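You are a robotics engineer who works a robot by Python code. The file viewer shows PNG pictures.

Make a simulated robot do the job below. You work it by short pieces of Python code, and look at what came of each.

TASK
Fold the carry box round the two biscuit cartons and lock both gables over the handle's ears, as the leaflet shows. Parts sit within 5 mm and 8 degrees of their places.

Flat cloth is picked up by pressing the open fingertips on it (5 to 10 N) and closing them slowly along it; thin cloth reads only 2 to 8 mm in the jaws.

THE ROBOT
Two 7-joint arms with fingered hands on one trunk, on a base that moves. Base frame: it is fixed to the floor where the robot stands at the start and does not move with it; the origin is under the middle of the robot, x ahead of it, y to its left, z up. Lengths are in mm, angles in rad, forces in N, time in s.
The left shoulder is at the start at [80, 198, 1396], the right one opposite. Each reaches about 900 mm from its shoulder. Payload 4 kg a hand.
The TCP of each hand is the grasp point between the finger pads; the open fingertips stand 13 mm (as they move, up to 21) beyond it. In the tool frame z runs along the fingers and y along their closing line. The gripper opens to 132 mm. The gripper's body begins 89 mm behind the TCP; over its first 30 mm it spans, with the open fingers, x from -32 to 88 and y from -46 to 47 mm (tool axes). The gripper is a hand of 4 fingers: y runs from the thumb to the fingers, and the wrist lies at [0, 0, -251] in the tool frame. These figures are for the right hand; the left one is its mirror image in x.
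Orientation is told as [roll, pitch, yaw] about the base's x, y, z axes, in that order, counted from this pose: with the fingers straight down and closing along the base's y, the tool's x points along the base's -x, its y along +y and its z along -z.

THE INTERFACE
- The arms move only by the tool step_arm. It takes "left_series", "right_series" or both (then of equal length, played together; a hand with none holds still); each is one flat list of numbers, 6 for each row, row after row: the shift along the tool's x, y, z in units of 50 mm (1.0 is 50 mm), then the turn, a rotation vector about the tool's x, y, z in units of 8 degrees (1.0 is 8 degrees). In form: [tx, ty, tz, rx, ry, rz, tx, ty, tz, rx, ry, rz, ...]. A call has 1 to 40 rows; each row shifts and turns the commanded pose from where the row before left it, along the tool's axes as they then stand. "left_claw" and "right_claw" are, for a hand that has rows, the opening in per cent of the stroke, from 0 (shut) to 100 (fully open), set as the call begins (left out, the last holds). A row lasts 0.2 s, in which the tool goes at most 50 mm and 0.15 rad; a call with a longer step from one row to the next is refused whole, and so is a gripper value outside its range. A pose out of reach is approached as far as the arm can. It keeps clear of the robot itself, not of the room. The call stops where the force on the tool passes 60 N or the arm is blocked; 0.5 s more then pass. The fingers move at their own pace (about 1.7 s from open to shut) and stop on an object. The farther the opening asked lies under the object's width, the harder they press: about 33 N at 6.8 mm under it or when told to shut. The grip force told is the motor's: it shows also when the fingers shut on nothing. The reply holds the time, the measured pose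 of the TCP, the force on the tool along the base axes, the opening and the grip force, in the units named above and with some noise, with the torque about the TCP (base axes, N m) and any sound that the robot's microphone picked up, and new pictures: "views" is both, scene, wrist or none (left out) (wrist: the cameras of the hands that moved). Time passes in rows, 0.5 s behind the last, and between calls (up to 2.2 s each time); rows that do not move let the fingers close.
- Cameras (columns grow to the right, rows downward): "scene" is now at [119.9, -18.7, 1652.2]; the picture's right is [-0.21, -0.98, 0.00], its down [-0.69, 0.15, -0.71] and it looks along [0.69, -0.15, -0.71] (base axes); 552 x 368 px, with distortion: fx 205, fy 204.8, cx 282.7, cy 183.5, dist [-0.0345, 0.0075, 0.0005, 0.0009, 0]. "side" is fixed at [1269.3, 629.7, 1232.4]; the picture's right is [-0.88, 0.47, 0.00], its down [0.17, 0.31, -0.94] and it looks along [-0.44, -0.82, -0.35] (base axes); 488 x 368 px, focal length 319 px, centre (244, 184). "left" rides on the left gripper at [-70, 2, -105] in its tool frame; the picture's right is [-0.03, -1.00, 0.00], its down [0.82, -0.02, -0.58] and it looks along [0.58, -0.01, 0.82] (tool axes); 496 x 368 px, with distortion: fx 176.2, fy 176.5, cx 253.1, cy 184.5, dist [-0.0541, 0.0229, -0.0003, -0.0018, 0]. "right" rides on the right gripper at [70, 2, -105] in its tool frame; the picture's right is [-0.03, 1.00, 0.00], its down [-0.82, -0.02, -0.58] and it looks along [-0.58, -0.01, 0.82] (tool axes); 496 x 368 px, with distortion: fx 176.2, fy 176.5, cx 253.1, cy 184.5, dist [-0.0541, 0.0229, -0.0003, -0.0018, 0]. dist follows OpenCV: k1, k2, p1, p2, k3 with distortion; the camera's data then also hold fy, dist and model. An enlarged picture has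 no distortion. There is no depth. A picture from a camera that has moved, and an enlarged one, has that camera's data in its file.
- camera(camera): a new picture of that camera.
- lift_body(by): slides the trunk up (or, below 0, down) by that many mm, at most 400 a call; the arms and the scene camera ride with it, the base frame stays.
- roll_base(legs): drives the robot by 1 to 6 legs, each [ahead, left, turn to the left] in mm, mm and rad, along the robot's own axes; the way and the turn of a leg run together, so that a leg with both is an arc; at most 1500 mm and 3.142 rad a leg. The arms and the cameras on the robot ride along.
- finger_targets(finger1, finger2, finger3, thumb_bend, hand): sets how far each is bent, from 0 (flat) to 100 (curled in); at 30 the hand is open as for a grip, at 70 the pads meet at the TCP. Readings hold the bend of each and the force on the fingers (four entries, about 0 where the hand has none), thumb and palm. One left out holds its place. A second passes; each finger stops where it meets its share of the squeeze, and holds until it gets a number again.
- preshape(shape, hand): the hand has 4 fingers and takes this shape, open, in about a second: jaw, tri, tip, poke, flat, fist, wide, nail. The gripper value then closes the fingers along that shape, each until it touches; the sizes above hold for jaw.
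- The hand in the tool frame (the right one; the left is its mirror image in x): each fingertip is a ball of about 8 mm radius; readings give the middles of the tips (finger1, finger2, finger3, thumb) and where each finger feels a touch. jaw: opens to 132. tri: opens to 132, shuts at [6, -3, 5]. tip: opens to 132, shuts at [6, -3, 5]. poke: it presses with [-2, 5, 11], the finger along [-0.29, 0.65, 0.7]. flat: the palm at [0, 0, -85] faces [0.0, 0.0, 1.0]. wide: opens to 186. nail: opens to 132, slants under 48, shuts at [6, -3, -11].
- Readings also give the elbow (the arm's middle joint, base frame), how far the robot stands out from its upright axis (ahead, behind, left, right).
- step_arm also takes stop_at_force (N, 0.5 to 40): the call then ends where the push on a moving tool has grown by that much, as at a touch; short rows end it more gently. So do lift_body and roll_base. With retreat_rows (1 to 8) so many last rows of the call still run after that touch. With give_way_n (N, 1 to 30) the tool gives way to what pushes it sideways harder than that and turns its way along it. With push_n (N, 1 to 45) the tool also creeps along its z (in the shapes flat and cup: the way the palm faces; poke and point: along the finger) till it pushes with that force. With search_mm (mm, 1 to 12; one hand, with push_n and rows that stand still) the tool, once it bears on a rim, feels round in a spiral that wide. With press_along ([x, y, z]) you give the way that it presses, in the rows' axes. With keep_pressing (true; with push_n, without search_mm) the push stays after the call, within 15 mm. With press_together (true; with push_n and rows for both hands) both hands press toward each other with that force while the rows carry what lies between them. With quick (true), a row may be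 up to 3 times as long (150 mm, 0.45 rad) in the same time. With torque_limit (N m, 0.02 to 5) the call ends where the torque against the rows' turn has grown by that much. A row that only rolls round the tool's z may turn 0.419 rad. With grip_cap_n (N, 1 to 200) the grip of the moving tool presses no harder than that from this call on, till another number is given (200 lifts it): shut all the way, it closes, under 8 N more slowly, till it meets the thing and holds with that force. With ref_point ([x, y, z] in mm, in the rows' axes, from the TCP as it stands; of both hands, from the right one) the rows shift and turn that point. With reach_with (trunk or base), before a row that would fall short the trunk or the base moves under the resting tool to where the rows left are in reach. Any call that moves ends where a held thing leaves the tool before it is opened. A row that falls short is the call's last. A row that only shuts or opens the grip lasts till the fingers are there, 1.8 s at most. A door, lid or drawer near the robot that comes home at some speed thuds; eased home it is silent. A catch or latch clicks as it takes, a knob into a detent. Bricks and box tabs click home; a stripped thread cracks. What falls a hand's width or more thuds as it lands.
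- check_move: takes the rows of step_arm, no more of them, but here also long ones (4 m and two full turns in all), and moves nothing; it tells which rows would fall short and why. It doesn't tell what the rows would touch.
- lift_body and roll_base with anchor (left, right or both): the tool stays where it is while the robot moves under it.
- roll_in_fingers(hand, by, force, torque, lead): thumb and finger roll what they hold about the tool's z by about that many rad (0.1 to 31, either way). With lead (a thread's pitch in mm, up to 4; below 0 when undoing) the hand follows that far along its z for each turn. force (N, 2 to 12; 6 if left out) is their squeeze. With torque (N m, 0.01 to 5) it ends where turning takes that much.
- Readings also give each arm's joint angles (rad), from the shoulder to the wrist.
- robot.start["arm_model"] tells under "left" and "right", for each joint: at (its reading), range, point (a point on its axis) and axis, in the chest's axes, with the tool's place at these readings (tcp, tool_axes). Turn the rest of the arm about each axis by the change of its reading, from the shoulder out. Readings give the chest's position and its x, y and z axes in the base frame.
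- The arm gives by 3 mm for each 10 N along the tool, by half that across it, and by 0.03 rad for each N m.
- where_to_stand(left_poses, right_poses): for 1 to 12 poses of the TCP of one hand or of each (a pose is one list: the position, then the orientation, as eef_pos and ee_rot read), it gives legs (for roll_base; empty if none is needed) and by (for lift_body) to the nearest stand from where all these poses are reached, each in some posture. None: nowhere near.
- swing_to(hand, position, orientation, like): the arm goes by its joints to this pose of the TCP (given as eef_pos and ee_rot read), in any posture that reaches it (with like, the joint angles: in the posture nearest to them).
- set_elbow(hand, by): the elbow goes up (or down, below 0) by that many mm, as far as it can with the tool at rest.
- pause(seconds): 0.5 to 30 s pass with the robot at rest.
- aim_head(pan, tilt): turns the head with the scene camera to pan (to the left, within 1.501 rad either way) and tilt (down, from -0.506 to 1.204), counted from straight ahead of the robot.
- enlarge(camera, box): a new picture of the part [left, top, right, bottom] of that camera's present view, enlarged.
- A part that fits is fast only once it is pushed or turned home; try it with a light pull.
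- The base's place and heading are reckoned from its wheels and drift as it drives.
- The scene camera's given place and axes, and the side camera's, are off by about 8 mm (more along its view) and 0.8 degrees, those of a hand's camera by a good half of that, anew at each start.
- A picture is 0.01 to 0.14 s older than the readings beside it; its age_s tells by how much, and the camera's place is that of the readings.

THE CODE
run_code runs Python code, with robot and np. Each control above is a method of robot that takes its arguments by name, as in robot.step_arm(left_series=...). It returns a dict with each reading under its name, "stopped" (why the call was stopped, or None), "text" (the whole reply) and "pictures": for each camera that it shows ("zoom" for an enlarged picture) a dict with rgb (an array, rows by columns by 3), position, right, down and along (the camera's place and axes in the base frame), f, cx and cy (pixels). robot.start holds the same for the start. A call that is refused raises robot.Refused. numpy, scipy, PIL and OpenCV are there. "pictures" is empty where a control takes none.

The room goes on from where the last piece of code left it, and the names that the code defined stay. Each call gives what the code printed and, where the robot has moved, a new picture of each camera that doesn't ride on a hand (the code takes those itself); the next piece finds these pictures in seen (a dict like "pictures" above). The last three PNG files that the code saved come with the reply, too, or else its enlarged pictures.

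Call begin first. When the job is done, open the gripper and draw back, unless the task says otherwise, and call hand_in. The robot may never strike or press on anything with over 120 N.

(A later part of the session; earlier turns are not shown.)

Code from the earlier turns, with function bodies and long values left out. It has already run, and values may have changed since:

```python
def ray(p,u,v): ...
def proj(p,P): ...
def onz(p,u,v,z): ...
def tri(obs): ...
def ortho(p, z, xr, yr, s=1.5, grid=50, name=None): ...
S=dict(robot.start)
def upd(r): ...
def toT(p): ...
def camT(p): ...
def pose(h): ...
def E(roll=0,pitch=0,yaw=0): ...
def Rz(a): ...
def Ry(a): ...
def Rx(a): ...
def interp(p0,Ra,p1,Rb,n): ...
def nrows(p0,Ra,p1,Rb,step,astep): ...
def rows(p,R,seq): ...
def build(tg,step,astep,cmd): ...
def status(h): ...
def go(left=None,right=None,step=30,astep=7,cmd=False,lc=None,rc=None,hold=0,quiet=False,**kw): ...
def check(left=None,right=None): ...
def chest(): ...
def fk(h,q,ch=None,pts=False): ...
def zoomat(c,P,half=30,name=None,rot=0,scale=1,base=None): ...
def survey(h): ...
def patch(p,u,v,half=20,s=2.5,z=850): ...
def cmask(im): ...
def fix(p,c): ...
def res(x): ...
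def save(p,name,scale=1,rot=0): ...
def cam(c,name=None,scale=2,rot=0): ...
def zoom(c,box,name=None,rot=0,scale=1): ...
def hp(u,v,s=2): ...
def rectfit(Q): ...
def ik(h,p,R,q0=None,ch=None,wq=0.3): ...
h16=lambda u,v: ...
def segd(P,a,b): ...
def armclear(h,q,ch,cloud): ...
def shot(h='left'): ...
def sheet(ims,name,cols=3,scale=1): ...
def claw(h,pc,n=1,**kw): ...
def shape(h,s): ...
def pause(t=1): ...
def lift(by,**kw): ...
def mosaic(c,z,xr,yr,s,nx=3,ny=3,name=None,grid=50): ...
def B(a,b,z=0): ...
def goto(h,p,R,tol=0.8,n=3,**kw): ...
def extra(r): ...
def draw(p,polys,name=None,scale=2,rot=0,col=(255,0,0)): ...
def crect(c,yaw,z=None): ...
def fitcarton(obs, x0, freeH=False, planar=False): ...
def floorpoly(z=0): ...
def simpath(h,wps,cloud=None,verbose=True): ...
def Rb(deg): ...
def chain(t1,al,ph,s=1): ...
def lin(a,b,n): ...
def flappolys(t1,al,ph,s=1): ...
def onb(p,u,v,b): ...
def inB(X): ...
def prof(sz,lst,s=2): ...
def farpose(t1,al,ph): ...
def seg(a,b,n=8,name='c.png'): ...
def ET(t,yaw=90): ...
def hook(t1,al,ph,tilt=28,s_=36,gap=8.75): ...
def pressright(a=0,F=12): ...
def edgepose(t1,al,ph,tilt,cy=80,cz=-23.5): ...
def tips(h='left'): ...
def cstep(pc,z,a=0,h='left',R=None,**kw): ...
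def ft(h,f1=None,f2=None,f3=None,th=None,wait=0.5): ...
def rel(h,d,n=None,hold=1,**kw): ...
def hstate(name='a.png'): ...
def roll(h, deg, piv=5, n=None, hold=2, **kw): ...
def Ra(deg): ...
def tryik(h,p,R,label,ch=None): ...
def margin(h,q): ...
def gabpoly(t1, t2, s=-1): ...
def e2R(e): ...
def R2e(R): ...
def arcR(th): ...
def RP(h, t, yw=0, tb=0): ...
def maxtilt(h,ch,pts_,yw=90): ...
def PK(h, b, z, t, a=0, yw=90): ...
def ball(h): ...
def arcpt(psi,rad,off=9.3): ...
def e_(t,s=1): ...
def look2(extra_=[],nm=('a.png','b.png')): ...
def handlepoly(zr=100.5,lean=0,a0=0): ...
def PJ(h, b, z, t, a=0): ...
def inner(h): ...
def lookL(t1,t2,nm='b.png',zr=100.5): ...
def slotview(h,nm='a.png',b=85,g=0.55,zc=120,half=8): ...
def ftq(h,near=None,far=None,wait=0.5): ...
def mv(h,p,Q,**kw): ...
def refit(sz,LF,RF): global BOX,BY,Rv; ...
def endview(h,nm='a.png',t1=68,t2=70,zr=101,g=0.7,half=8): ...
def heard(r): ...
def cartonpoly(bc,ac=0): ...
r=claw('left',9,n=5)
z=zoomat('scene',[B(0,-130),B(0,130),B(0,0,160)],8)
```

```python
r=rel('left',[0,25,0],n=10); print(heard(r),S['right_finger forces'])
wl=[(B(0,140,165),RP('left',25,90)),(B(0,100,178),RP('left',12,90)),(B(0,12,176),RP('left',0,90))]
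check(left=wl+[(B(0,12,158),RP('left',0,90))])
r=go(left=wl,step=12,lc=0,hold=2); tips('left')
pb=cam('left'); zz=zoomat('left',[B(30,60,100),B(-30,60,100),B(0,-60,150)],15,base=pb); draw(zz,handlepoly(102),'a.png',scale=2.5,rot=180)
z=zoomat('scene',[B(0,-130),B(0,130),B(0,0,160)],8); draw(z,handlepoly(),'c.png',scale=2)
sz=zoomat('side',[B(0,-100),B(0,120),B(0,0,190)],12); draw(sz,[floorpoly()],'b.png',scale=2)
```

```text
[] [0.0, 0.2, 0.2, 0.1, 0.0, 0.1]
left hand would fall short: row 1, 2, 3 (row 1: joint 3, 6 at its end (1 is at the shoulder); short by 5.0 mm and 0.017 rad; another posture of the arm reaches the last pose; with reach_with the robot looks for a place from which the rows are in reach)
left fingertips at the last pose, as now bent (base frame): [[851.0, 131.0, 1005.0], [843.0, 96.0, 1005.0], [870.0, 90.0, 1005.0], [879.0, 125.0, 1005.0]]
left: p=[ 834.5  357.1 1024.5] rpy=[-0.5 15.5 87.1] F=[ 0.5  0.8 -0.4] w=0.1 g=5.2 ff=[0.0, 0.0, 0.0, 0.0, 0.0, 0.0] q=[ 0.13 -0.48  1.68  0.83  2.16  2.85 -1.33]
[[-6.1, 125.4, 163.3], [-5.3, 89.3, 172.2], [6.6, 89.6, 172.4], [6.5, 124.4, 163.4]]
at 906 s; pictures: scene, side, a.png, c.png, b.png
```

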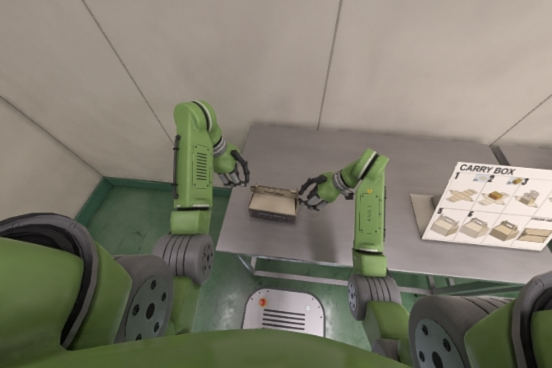

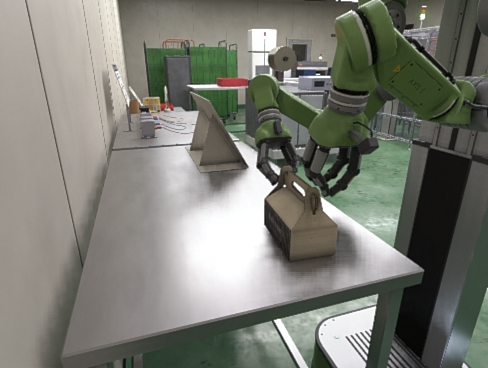

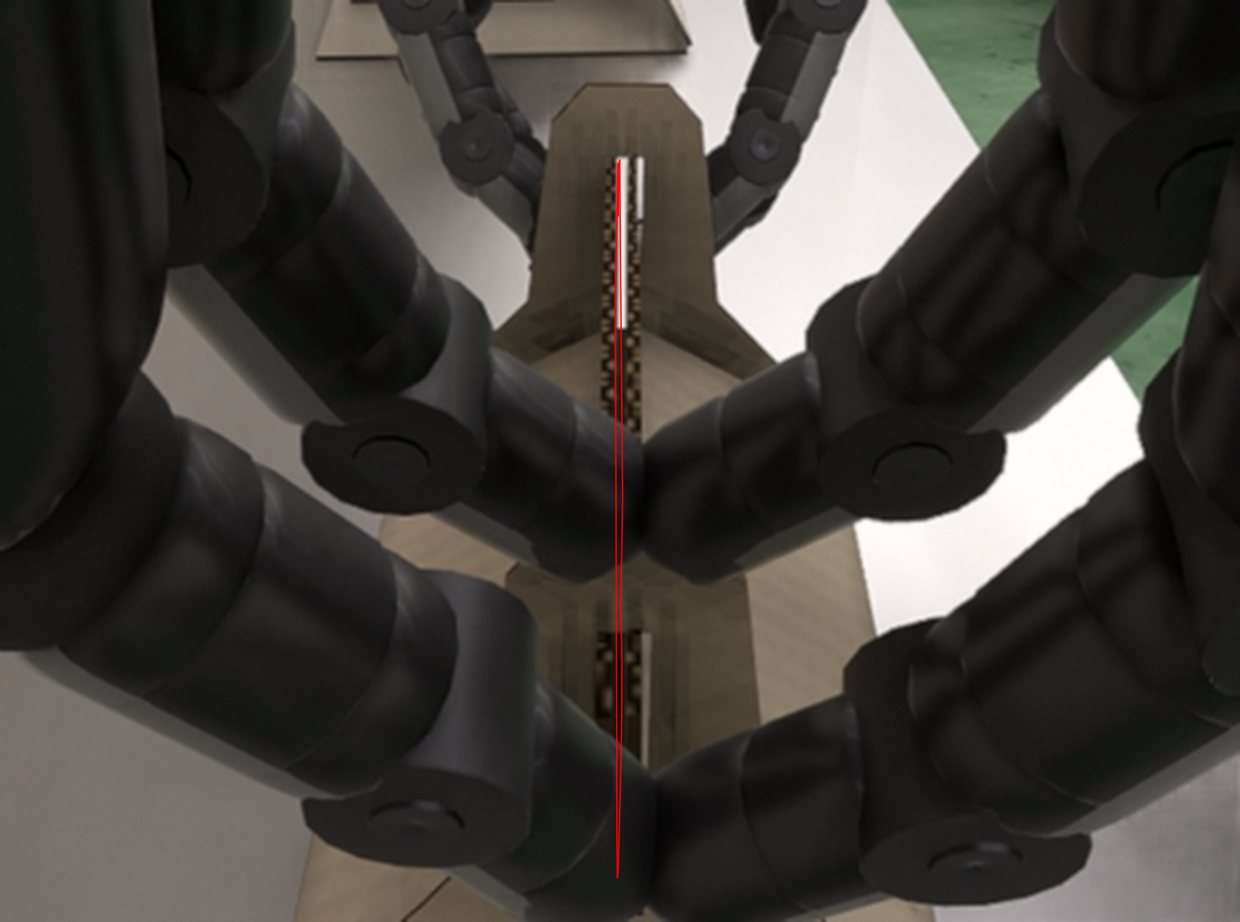

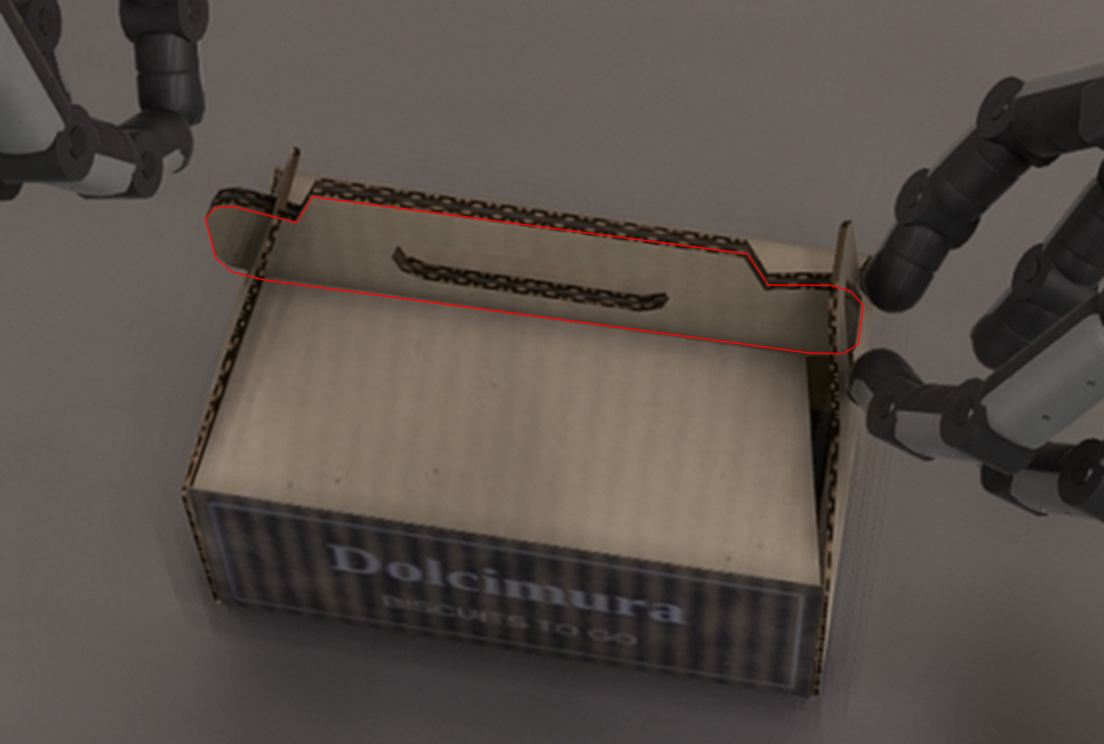

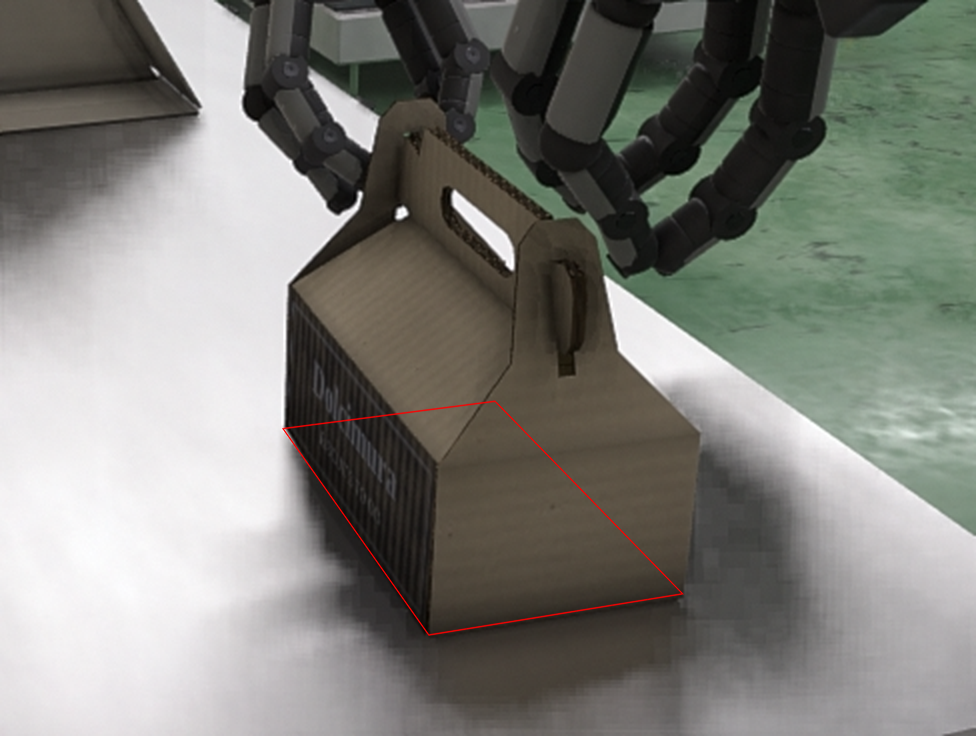

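```python
print(chest()[0])
for zt,tl in ((168,0),(164,0),(160,0),(168,8),(168,15)):
    print(zt,tl); check(left=[(B(1,90,168),RP('left',12,90)),(B(1,12,zt),RP('left',tl,90))])
```

```text
[ 377.79  174.96 1337.9 ]
168 0
every row is in reach
left fingertips at the last pose, as now bent (base frame): [[859.0, 131.0, 1014.0], [851.0, 96.0, 1014.0], [862.0, 93.0, 1013.0], [871.0, 128.0, 1014.0]]
164 0
every row is in reach
left fingertips at the last pose, as now bent (base frame): [[859.0, 131.0, 1010.0], [851.0, 96.0, 1010.0], [862.0, 93.0, 1009.0], [871.0, 128.0, 1010.0]]
160 0
every row is in reach
left fingertips at the last pose, as now bent (base frame): [[859.0, 131.0, 1006.0], [851.0, 96.0, 1006.0], [862.0, 93.0, 1005.0], [871.0, 128.0, 1006.0]]
168 8
every row is in reach
left fingertips at the last pose, as now bent (base frame): [[859.0, 130.0, 1011.0], [851.0, 95.0, 1016.0], [862.0, 92.0, 1015.0], [871.0, 127.0, 1011.0]]
168 15
every row is in reach
left fingertips at the last pose, as now bent (base frame): [[859.0, 129.0, 1009.0], [851.0, 95.0, 1019.0], [862.0, 92.0, 1018.0], [870.0, 126.0, 1009.0]]
at 906 s; pictures: scene, side
```

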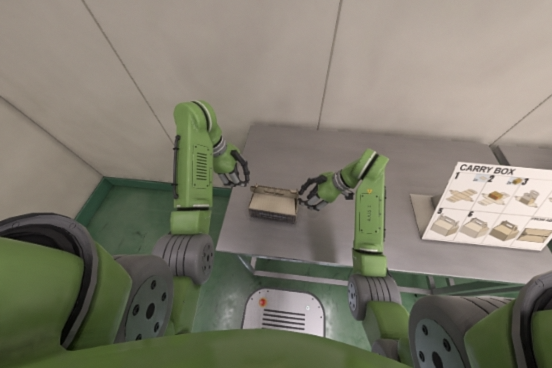

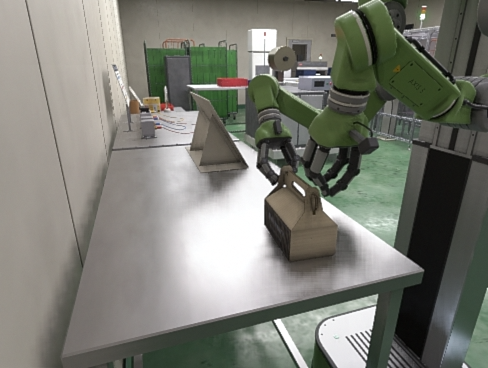

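```python
r=go(left=[(B(2,98,170),RP('left',3,90)),(B(2,10,170),RP('left',0,90))],step=8,hold=1); tips('left')
pb=cam('left'); zz=zoomat('left',[B(30,60,130),B(-30,60,130),B(0,-60,150)],15,base=pb); draw(zz,handlepoly(102),'a.png',scale=2.5,rot=180)
zz=slotview('right','b.png',b=72,half=14,zc=128)
sz=zoomat('side',[B(0,-100),B(0,120),B(0,0,190)],12); draw(sz,[floorpoly()],'c.png',scale=2)
```

```text
left: p=[ 829.7  260.  1021. ] rpy=[-0.1 -0.3 86.9] F=[-0.9  0.4  0.1] w=0.1 g=5.4 ff=[0.0, 0.0, 0.0, 0.0, 0.0, 0.0] q=[-0.3  -0.41  1.62  0.84  1.87  2.83 -1.03]
[[-5.9, 30.2, 164.8], [-5.3, -6.9, 163.6], [6.6, -6.8, 163.7], [6.7, 29.2, 164.5]]
cam [  -0.1 -228.4  161.6] px/mm 12.38
at 910 s; pictures: scene, side, a.png, b.png, c.png
```

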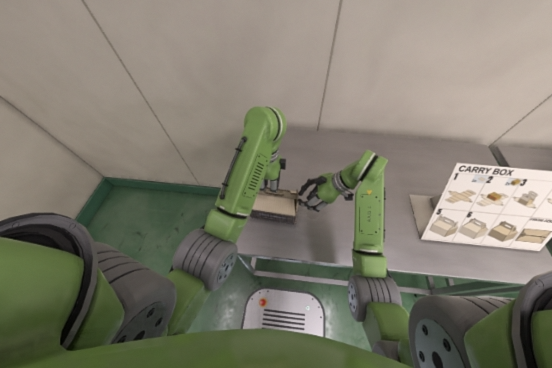

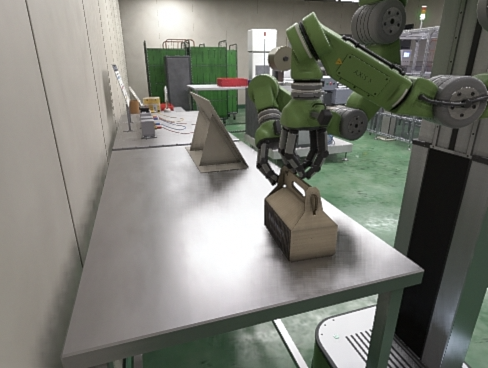

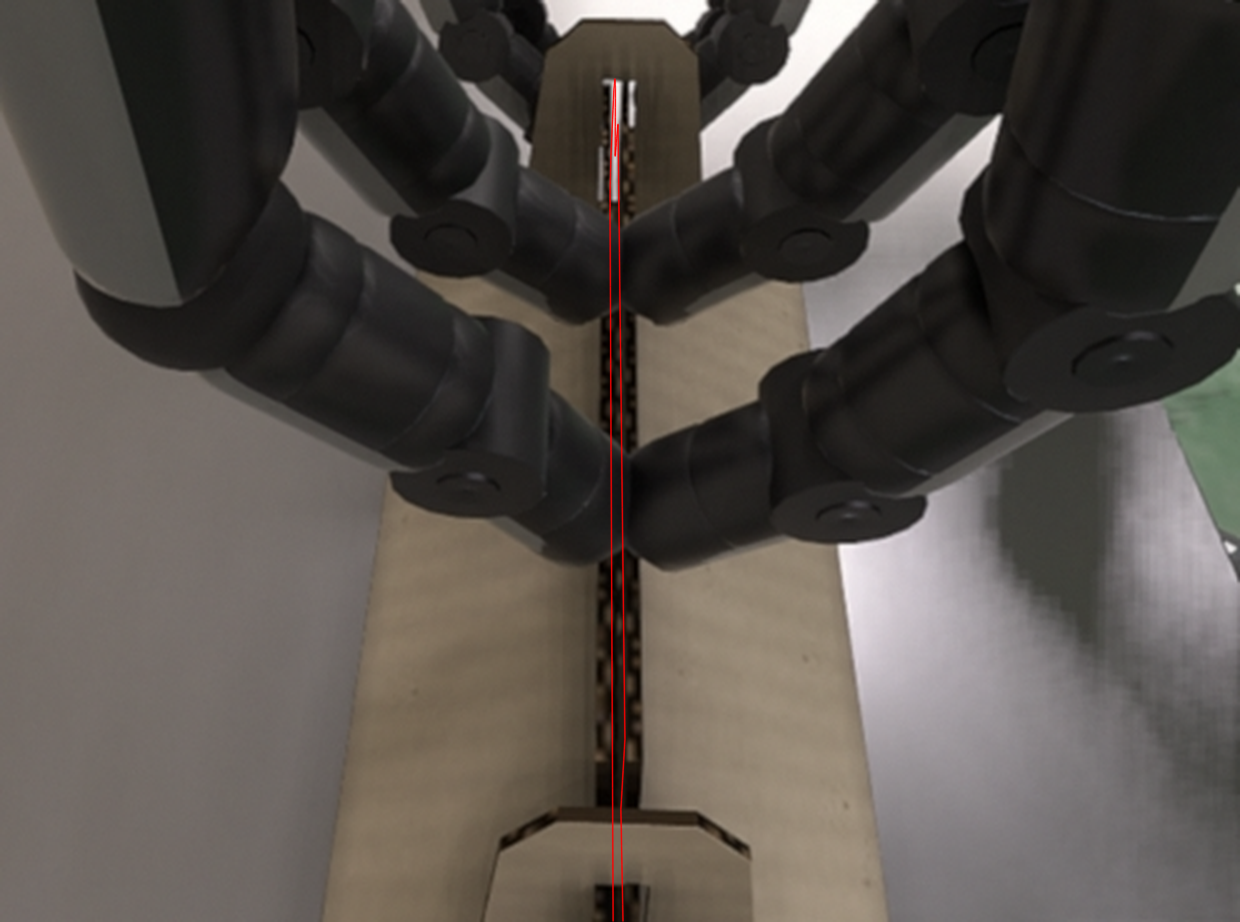

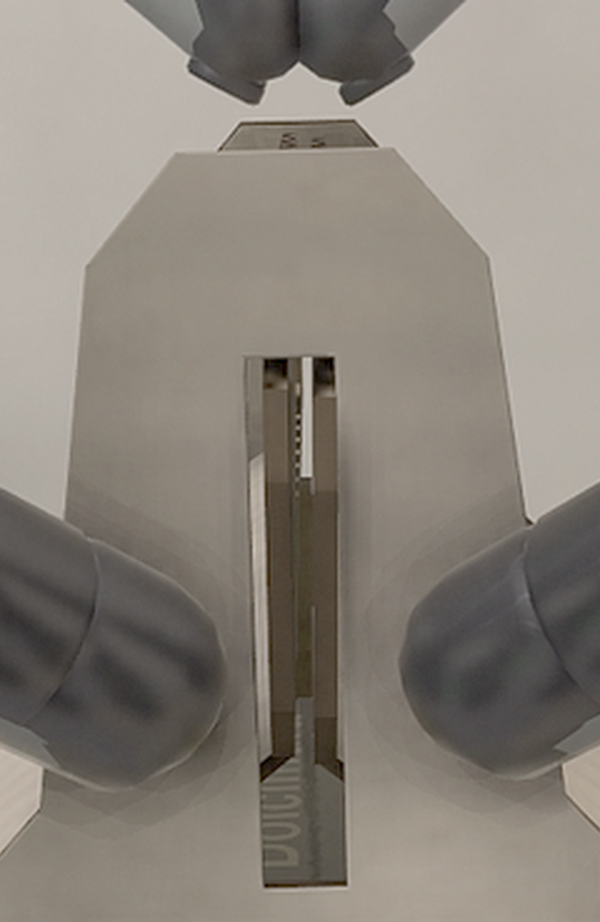

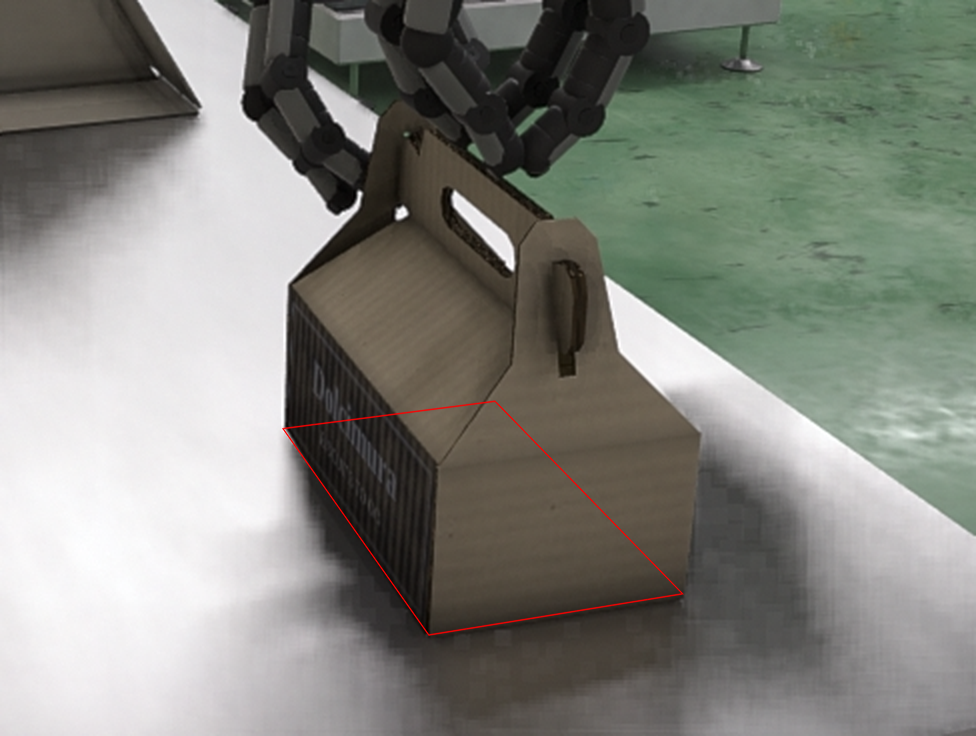

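```python
r=rel('left',[0,0,-7],n=5,hold=3,stop_at_force=3); print(inB(pose('left')[0]).round(1),toT(S['left_wrist_force']).round(1),S['left_finger forces'],heard(r))
for i in range(4):
    r=rel('left',[0,0,-1.2],n=1,hold=4); Fz=toT(S['left_wrist_force'])[2]; print(inB(pose('left')[0]).round(1),toT(S['left_wrist_force']).round(1),S['left_finger forces'],heard(r))
    if Fz>2.2: break
zz=slotview('right','b.png',b=72,half=14,zc=128)
z=zoomat('scene',[B(0,-130),B(0,130),B(0,0,160)],8); draw(z,handlepoly(),'c.png',scale=2)
```

```text
[  1.1  11.8 161.9] [0.9 0.4 0.8] [0.0, 0.1, 0.0, 0.1, 0.1, 0.1] []
[  1.4  11.4 161.4] [ 0.2 -0.3  0.2] [0.0, 0.1, 0.0, 0.0, 0.1, 0.1] []
[  1.6  12.9 161. ] [0.1 0.1 1.8] [0.1, 0.1, 0.0, 0.0, 0.0, 0.0] []
[  2.7  11.4 159.1] [-0.1 -1.1  2.8] [0.0, 0.0, 0.0, 0.1, 0.1, 0.0] []
cam [  -0.2 -228.5  161.6] px/mm 12.38
at 915 s; pictures: scene, side, b.png, c.png
```

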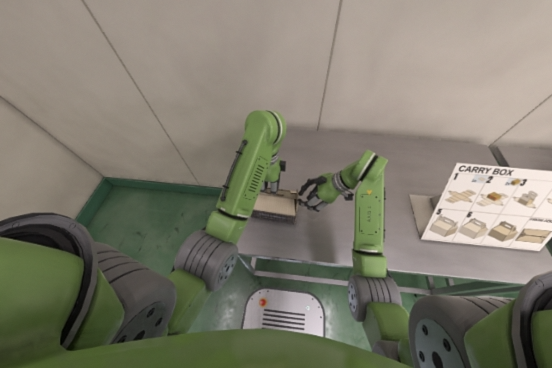

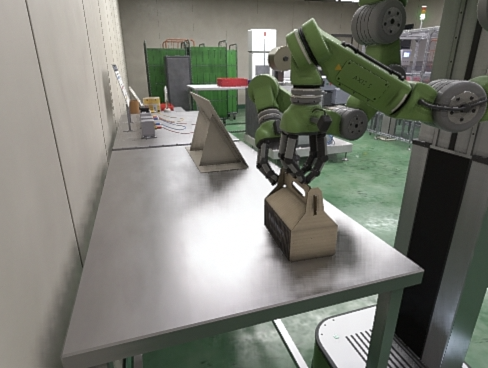

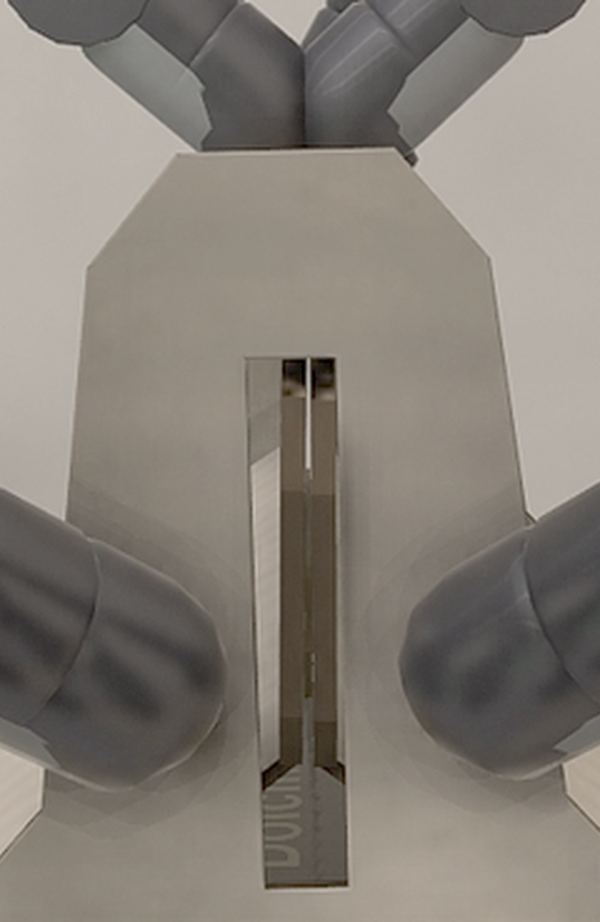

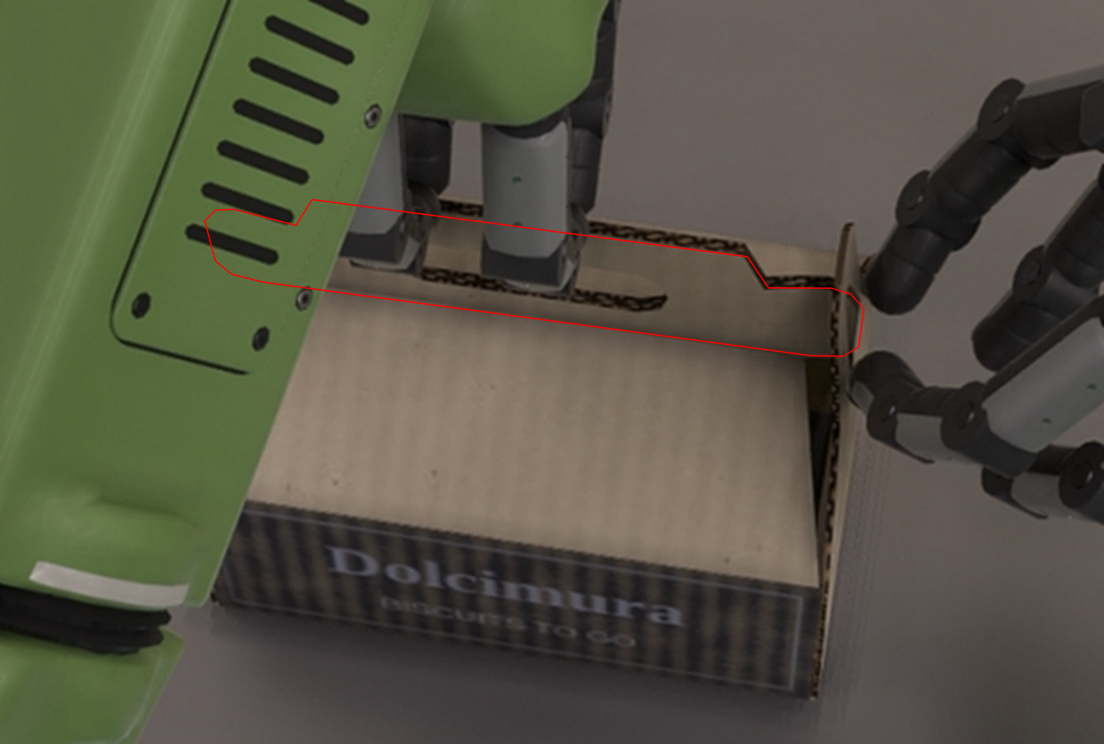

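```python
for i in range(8):
    r=rel('right',[0,1.6,0],n=2,hold=0,stop_at_force=5); print(inner('right').round(1),S['right_finger forces'],toT(S['left_wrist_force']).round(1),heard(r))
    if r['stopped'] or sum(S['right_finger forces'])>3.0 or heard(r): break
zz=slotview('right','b.png',b=72,half=14,zc=128)
z=zoomat('scene',[B(0,-130),B(0,130),B(0,0,160)],8); draw(z,handlepoly(),'c.png',scale=2)
sz=zoomat('side',[B(0,-100),B(0,120),B(0,0,190)],12); draw(sz,[floorpoly()],'a.png',scale=2)
```

```text
[  2.2 -88.1 118.2] [0.1, 0.4, 0.2, 0.0, 0.0, 0.0] [ 0.8 -0.1  1.3] []
[  1.5 -88.2 117.2] [0.1, 0.1, 1.5, 0.0, 0.0, 0.0] [0.2 0.3 1.5] []
[  1.2 -85.  117.6] [0.0, 0.4, 0.0, 0.0, 0.0, 0.0] [0.6 0.8 1.4] []
[ -0.3 -83.2 116.7] [0.0, 1.3, 0.7, 0.0, 0.0, 0.0] [0.5 1.2 1.5] []
[  0.5 -81.5 117.3] [0.0, 0.1, 0.8, 0.1, 0.0, 0.0] [1.  0.7 1. ] []
[  0.5 -80.1 115.1] [0.0, 0.0, 0.9, 0.0, 0.1, 0.1] [-0.   0.2  2.4] []
[  0.2 -77.4 115.3] [0.1, 0.0, 1.0, 0.1, 0.1, 0.0] [0.1 0.5 1.9] []
  >> heard: click, click
[  1.2 -76.4 116.4] [0.0, 0.1, 0.9, 0.0, 0.1, 0.0] [0.1 0.3 1.8] ['heard: click, click']
cam [   1.3 -214.8  160.5] px/mm 12.76
at 921 s; pictures: scene, side, b.png, c.png, a.png
```

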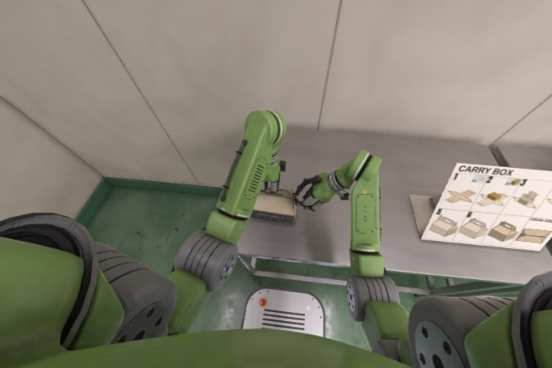

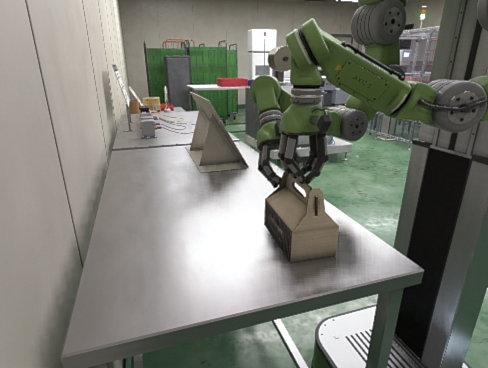

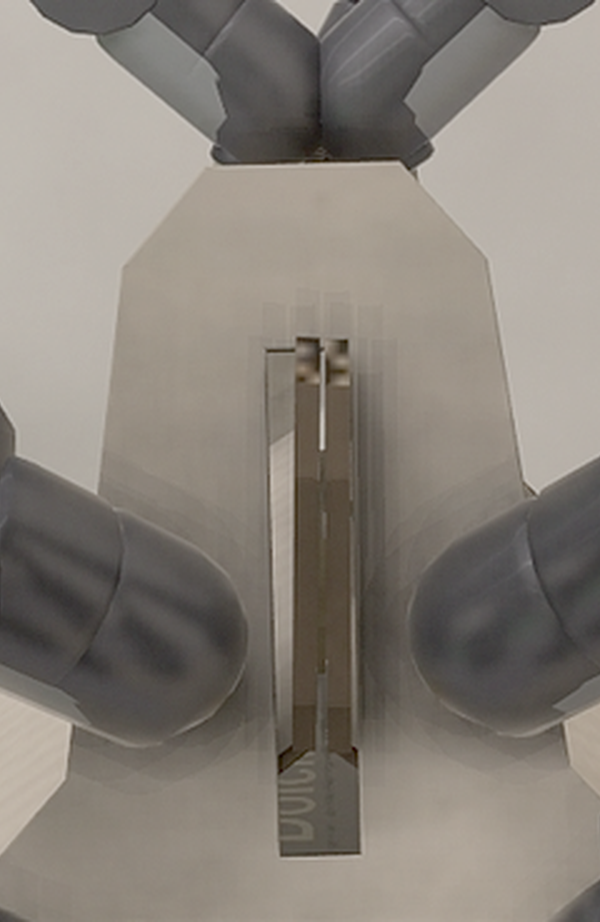

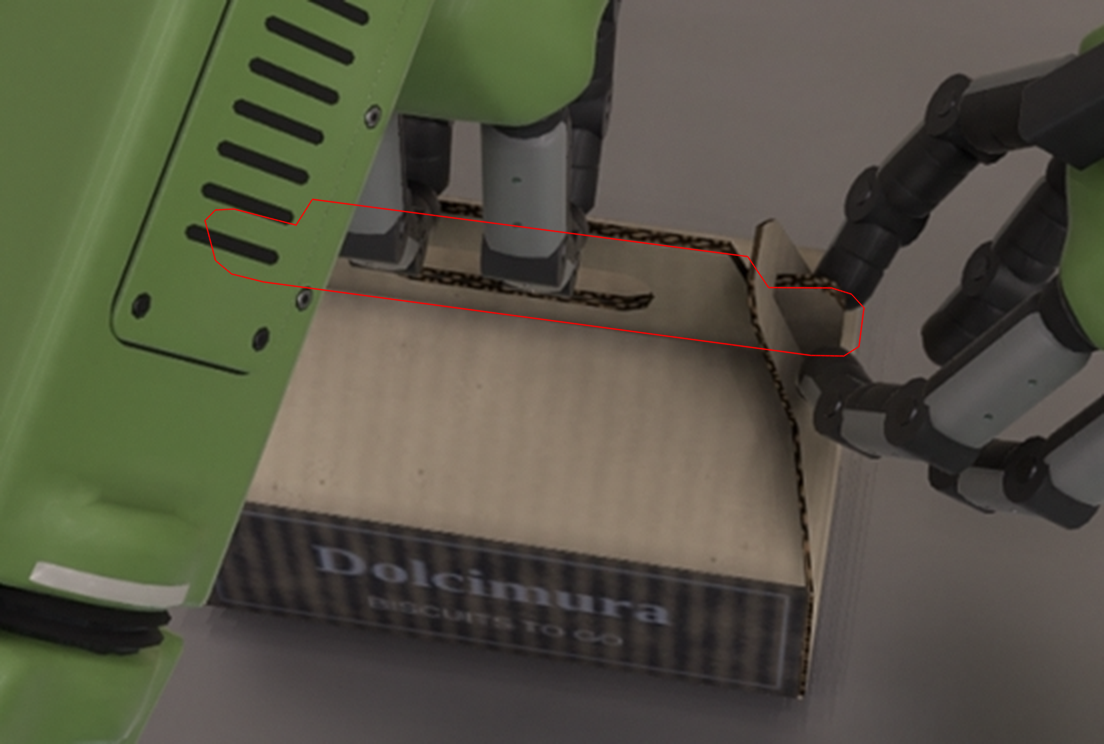

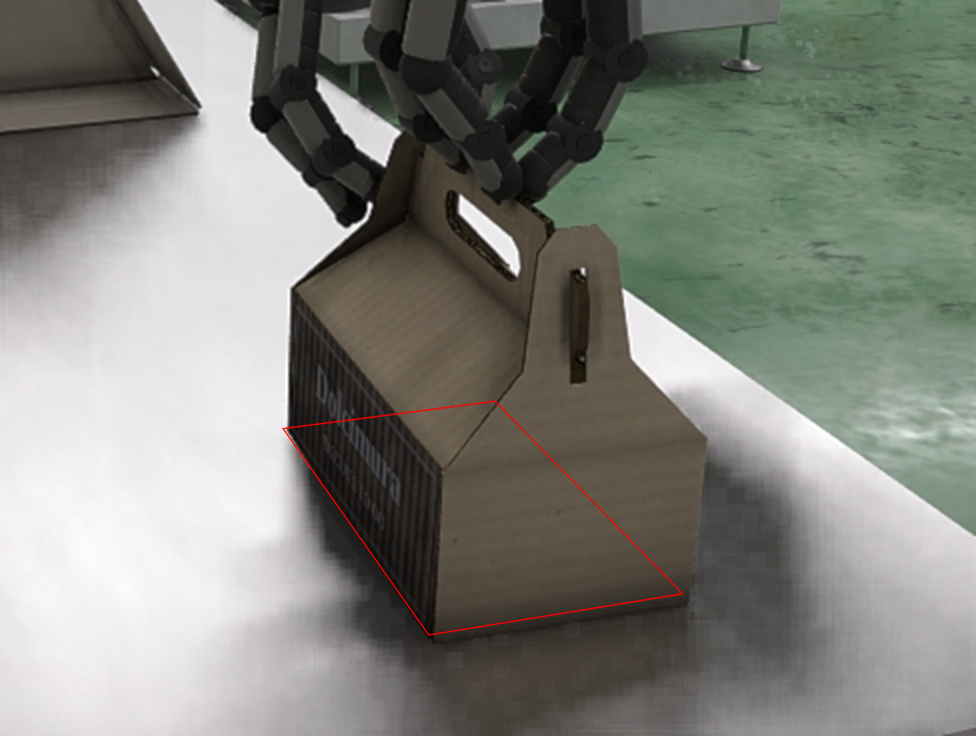

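```python
r=rel('right',[0,1.3,0],n=2,hold=0,stop_at_force=4); print(inner('right').round(1),S['right_finger forces'],heard(r))
r=rel('left',[0,0,10],n=6); print(S['right_finger forces'],heard(r))
claw('left',32,n=4)
BOX=B(0,4)
wl=[(B(1,100,168),RP('left',3,90)),(B(1,135,160),RP('left',20,90)),PJ('left',135,125,38,a=1),PJ('left',118,116,40,a=1)]
check(left=wl)
r=go(left=wl,step=10,hold=1); r=claw('left',9,n=4); status('left'); print(inner('left').round(1),S['right_finger forces'])
zz=slotview('left','b.png',b=76,half=14,zc=125)
z=zoomat('scene',[B(0,-130),B(0,130),B(0,0,160)],8); draw(z,handlepoly(),'c.png',scale=2)
```

```text
>> heard: click
[  0.6 -76.7 115.3] [0.0, 0.1, 2.6, 0.0, 0.1, 0.1] ['heard: click']
[0.0, 0.0, 0.0, 0.1, 0.1, 0.1] []
every row is in reach
left fingertips at the last pose, as now bent (base frame): [[865.0, 250.0, 944.0], [859.0, 223.0, 967.0], [915.0, 209.0, 967.0], [921.0, 236.0, 944.0]]
left: p=[837.3 387.8 959. ] rpy=[ 0.3 40.3 87.3] F=[-0.4  0.4  0.1] w=42.2 g=0.1 ff=[0.1, 0.0, 0.0, 0.0, 0.0, 0.1] q=[ 0.42 -0.26  1.3   0.74  2.63  2.77 -1.44]
left: p=[837.2 388.  959.1] rpy=[ 0.3 40.3 87.3] F=[-0.2  0.3  0. ] w=12.3 g=0.0 ff=[0.0, 0.0, 0.0, 0.0, 0.0, 0.0] q=[ 0.42 -0.26  1.3   0.74  2.63  2.77 -1.44]
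[  2.8 118.8 115.4] [0.1, 0.0, 0.2, 0.0, 0.1, 0.0]
cam [  5.  257.7 141.3] px/mm 11.72
at 932 s; pictures: scene, side, b.png, c.png
```

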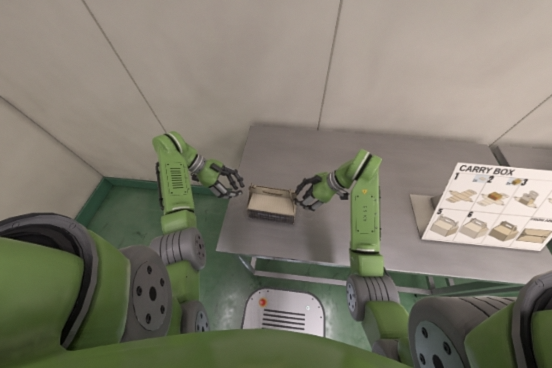

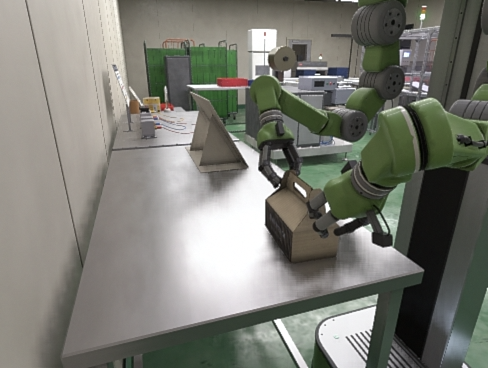

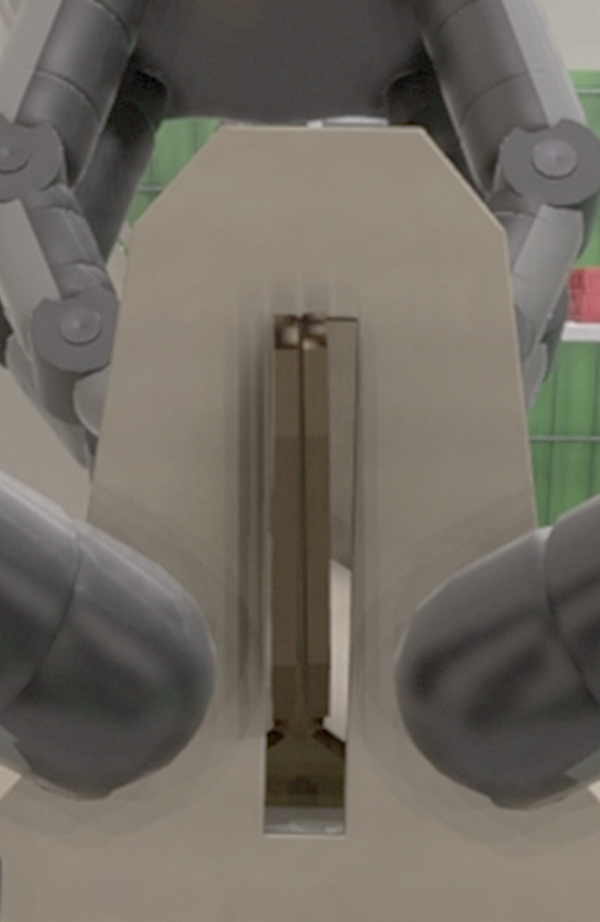

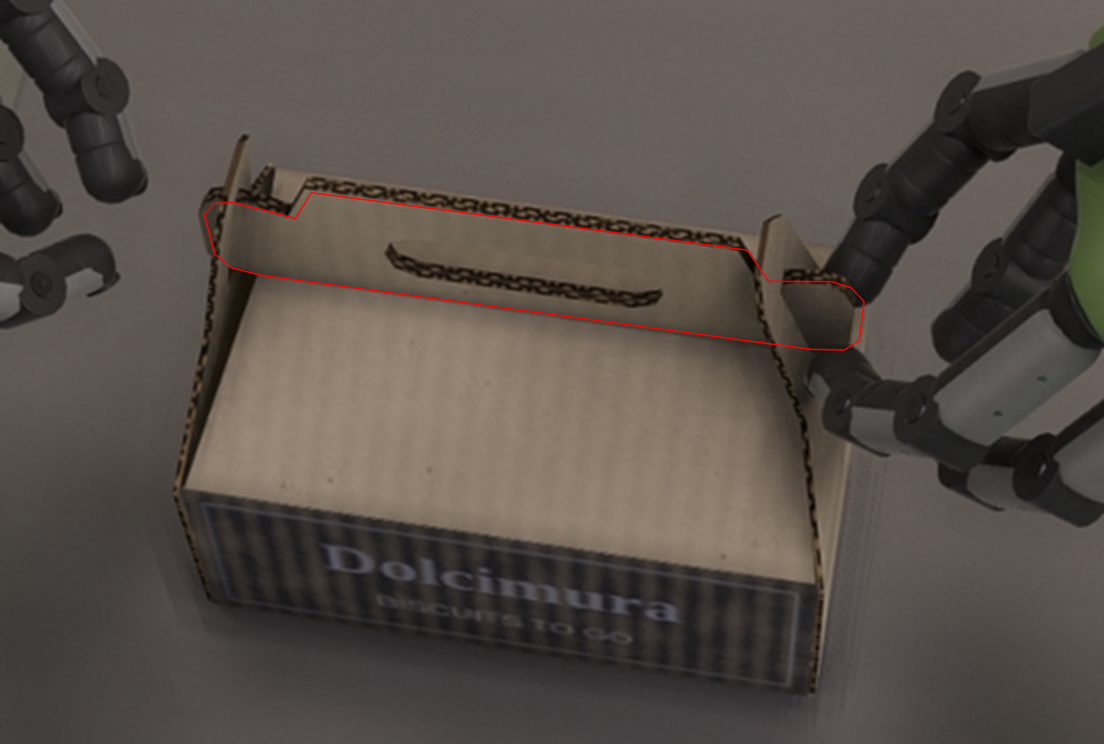

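```python
r=rel('left',[0,-24,0.5],n=10,stop_at_force=4); print(inner('left').round(1),S['left_finger forces'],S['right_finger forces'],heard(r))
for i in range(10):
    r=rel('left',[0,-1.5,0],n=2,hold=0,stop_at_force=5); print(inner('left').round(1),S['left_finger forces'],S['right_finger forces'],heard(r))
    if r['stopped'] or sum(S['left_finger forces'])>3.0 or heard(r): break
zz=slotview('left','b.png',b=72,half=14,zc=125)
z=zoomat('scene',[B(0,-130),B(0,130),B(0,0,160)],8); draw(z,handlepoly(),'c.png',scale=2)
```

```text
[  1.2  94.5 116.3] [0.0, 0.2, 0.0, 0.0, 0.0, 0.0] [0.1, 0.0, 0.6, 0.0, 0.0, 0.0] []
  >> heard: click
[  2.1  93.7 117.4] [0.0, 0.5, 0.0, 0.0, 0.1, 0.1] [0.0, 0.1, 0.9, 0.0, 0.0, 0.0] ['heard: click']
cam [  5.1 232.8 141.7] px/mm 12.24
at 935 s; pictures: scene, side, b.png, c.png
```

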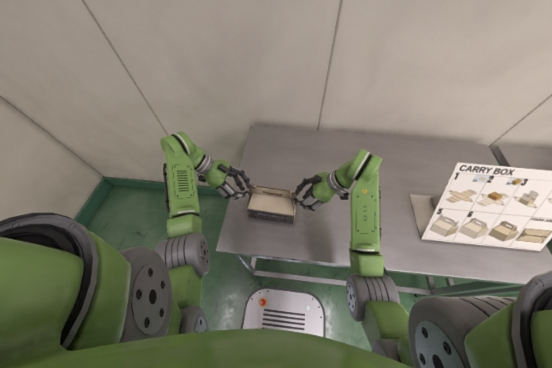

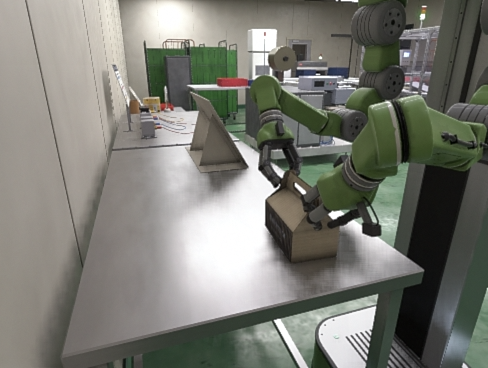

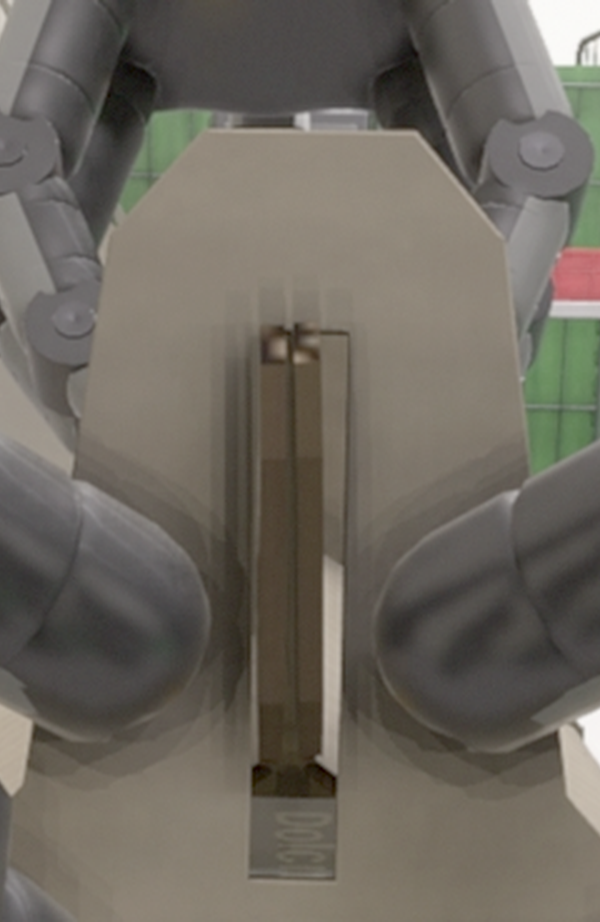

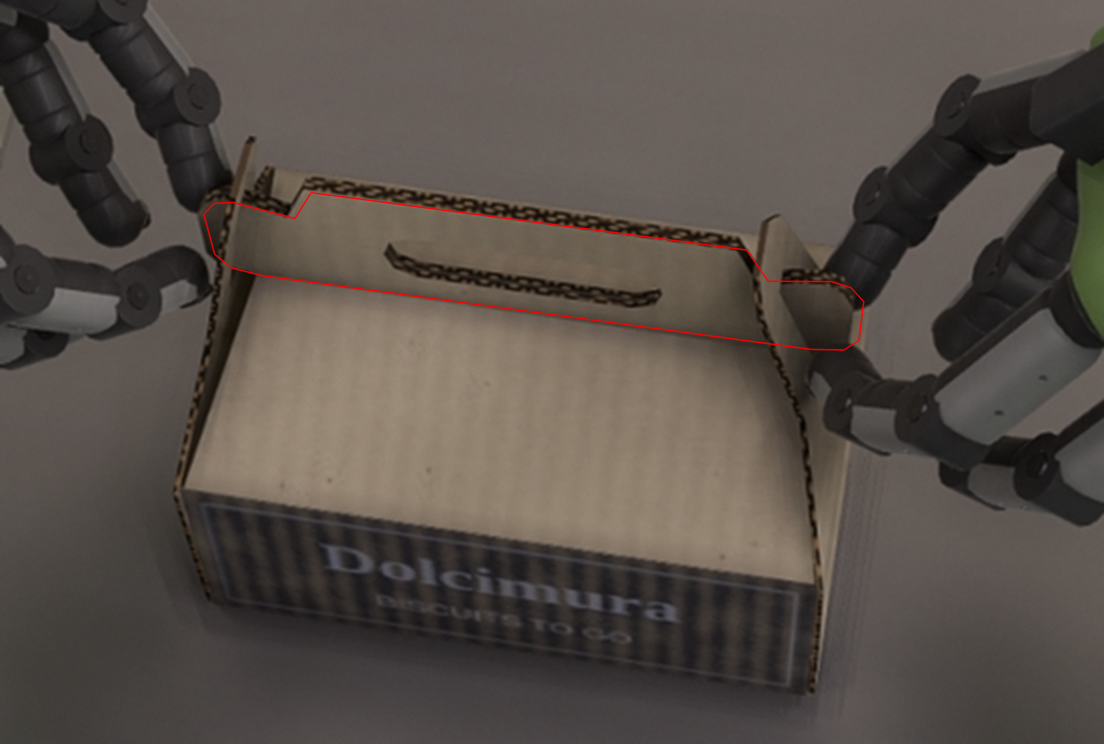

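```python
for i in range(7):
    r=rel('left',[0,-1.3,0],n=2,hold=0,stop_at_force=5); print(inner('left').round(1),S['left_finger forces'],S['right_finger forces'],heard(r))
    if r['stopped'] or sum(S['left_finger forces'])>2.2: break
zz=slotview('left','b.png',b=72,half=14,zc=125)
zz=slotview('right','a.png',b=72,half=14,zc=125)
z=zoomat('scene',[B(0,-130),B(0,130),B(0,0,160)],8); draw(z,handlepoly(),'c.png',scale=2)
```

```text
[  2.3  90.7 115.9] [0.0, 0.1, 0.0, 0.1, 0.0, 0.0] [0.1, 0.1, 0.1, 0.1, 0.0, 0.0] []
[  0.5  90.4 115.8] [0.1, 0.8, 0.0, 0.0, 0.0, 0.1] [0.0, 0.1, 0.4, 0.1, 0.1, 0.1] []
  >> heard: click
[  2.   88.  116.8] [0.0, 0.6, 0.0, 0.1, 0.0, 0.1] [0.0, 0.1, 0.1, 0.0, 0.0, 0.0] ['heard: click']
  >> heard: click
[  1.6  86.7 116.8] [0.0, 0.9, 0.0, 0.1, 0.0, 0.1] [0.0, 0.0, 0.2, 0.0, 0.1, 0.0] ['heard: click']
  >> heard: click
[  1.8  87.2 117.7] [0.0, 2.7, 0.1, 0.0, 0.0, 0.0] [0.0, 1.5, 1.0, 0.0, 0.0, 0.1] ['heard: click']
cam [  3.8 225.  144.2] px/mm 12.5
cam [  -1.4 -218.1  160.6] px/mm 12.71
at 940 s; pictures: scene, side, b.png, a.png, c.png
```

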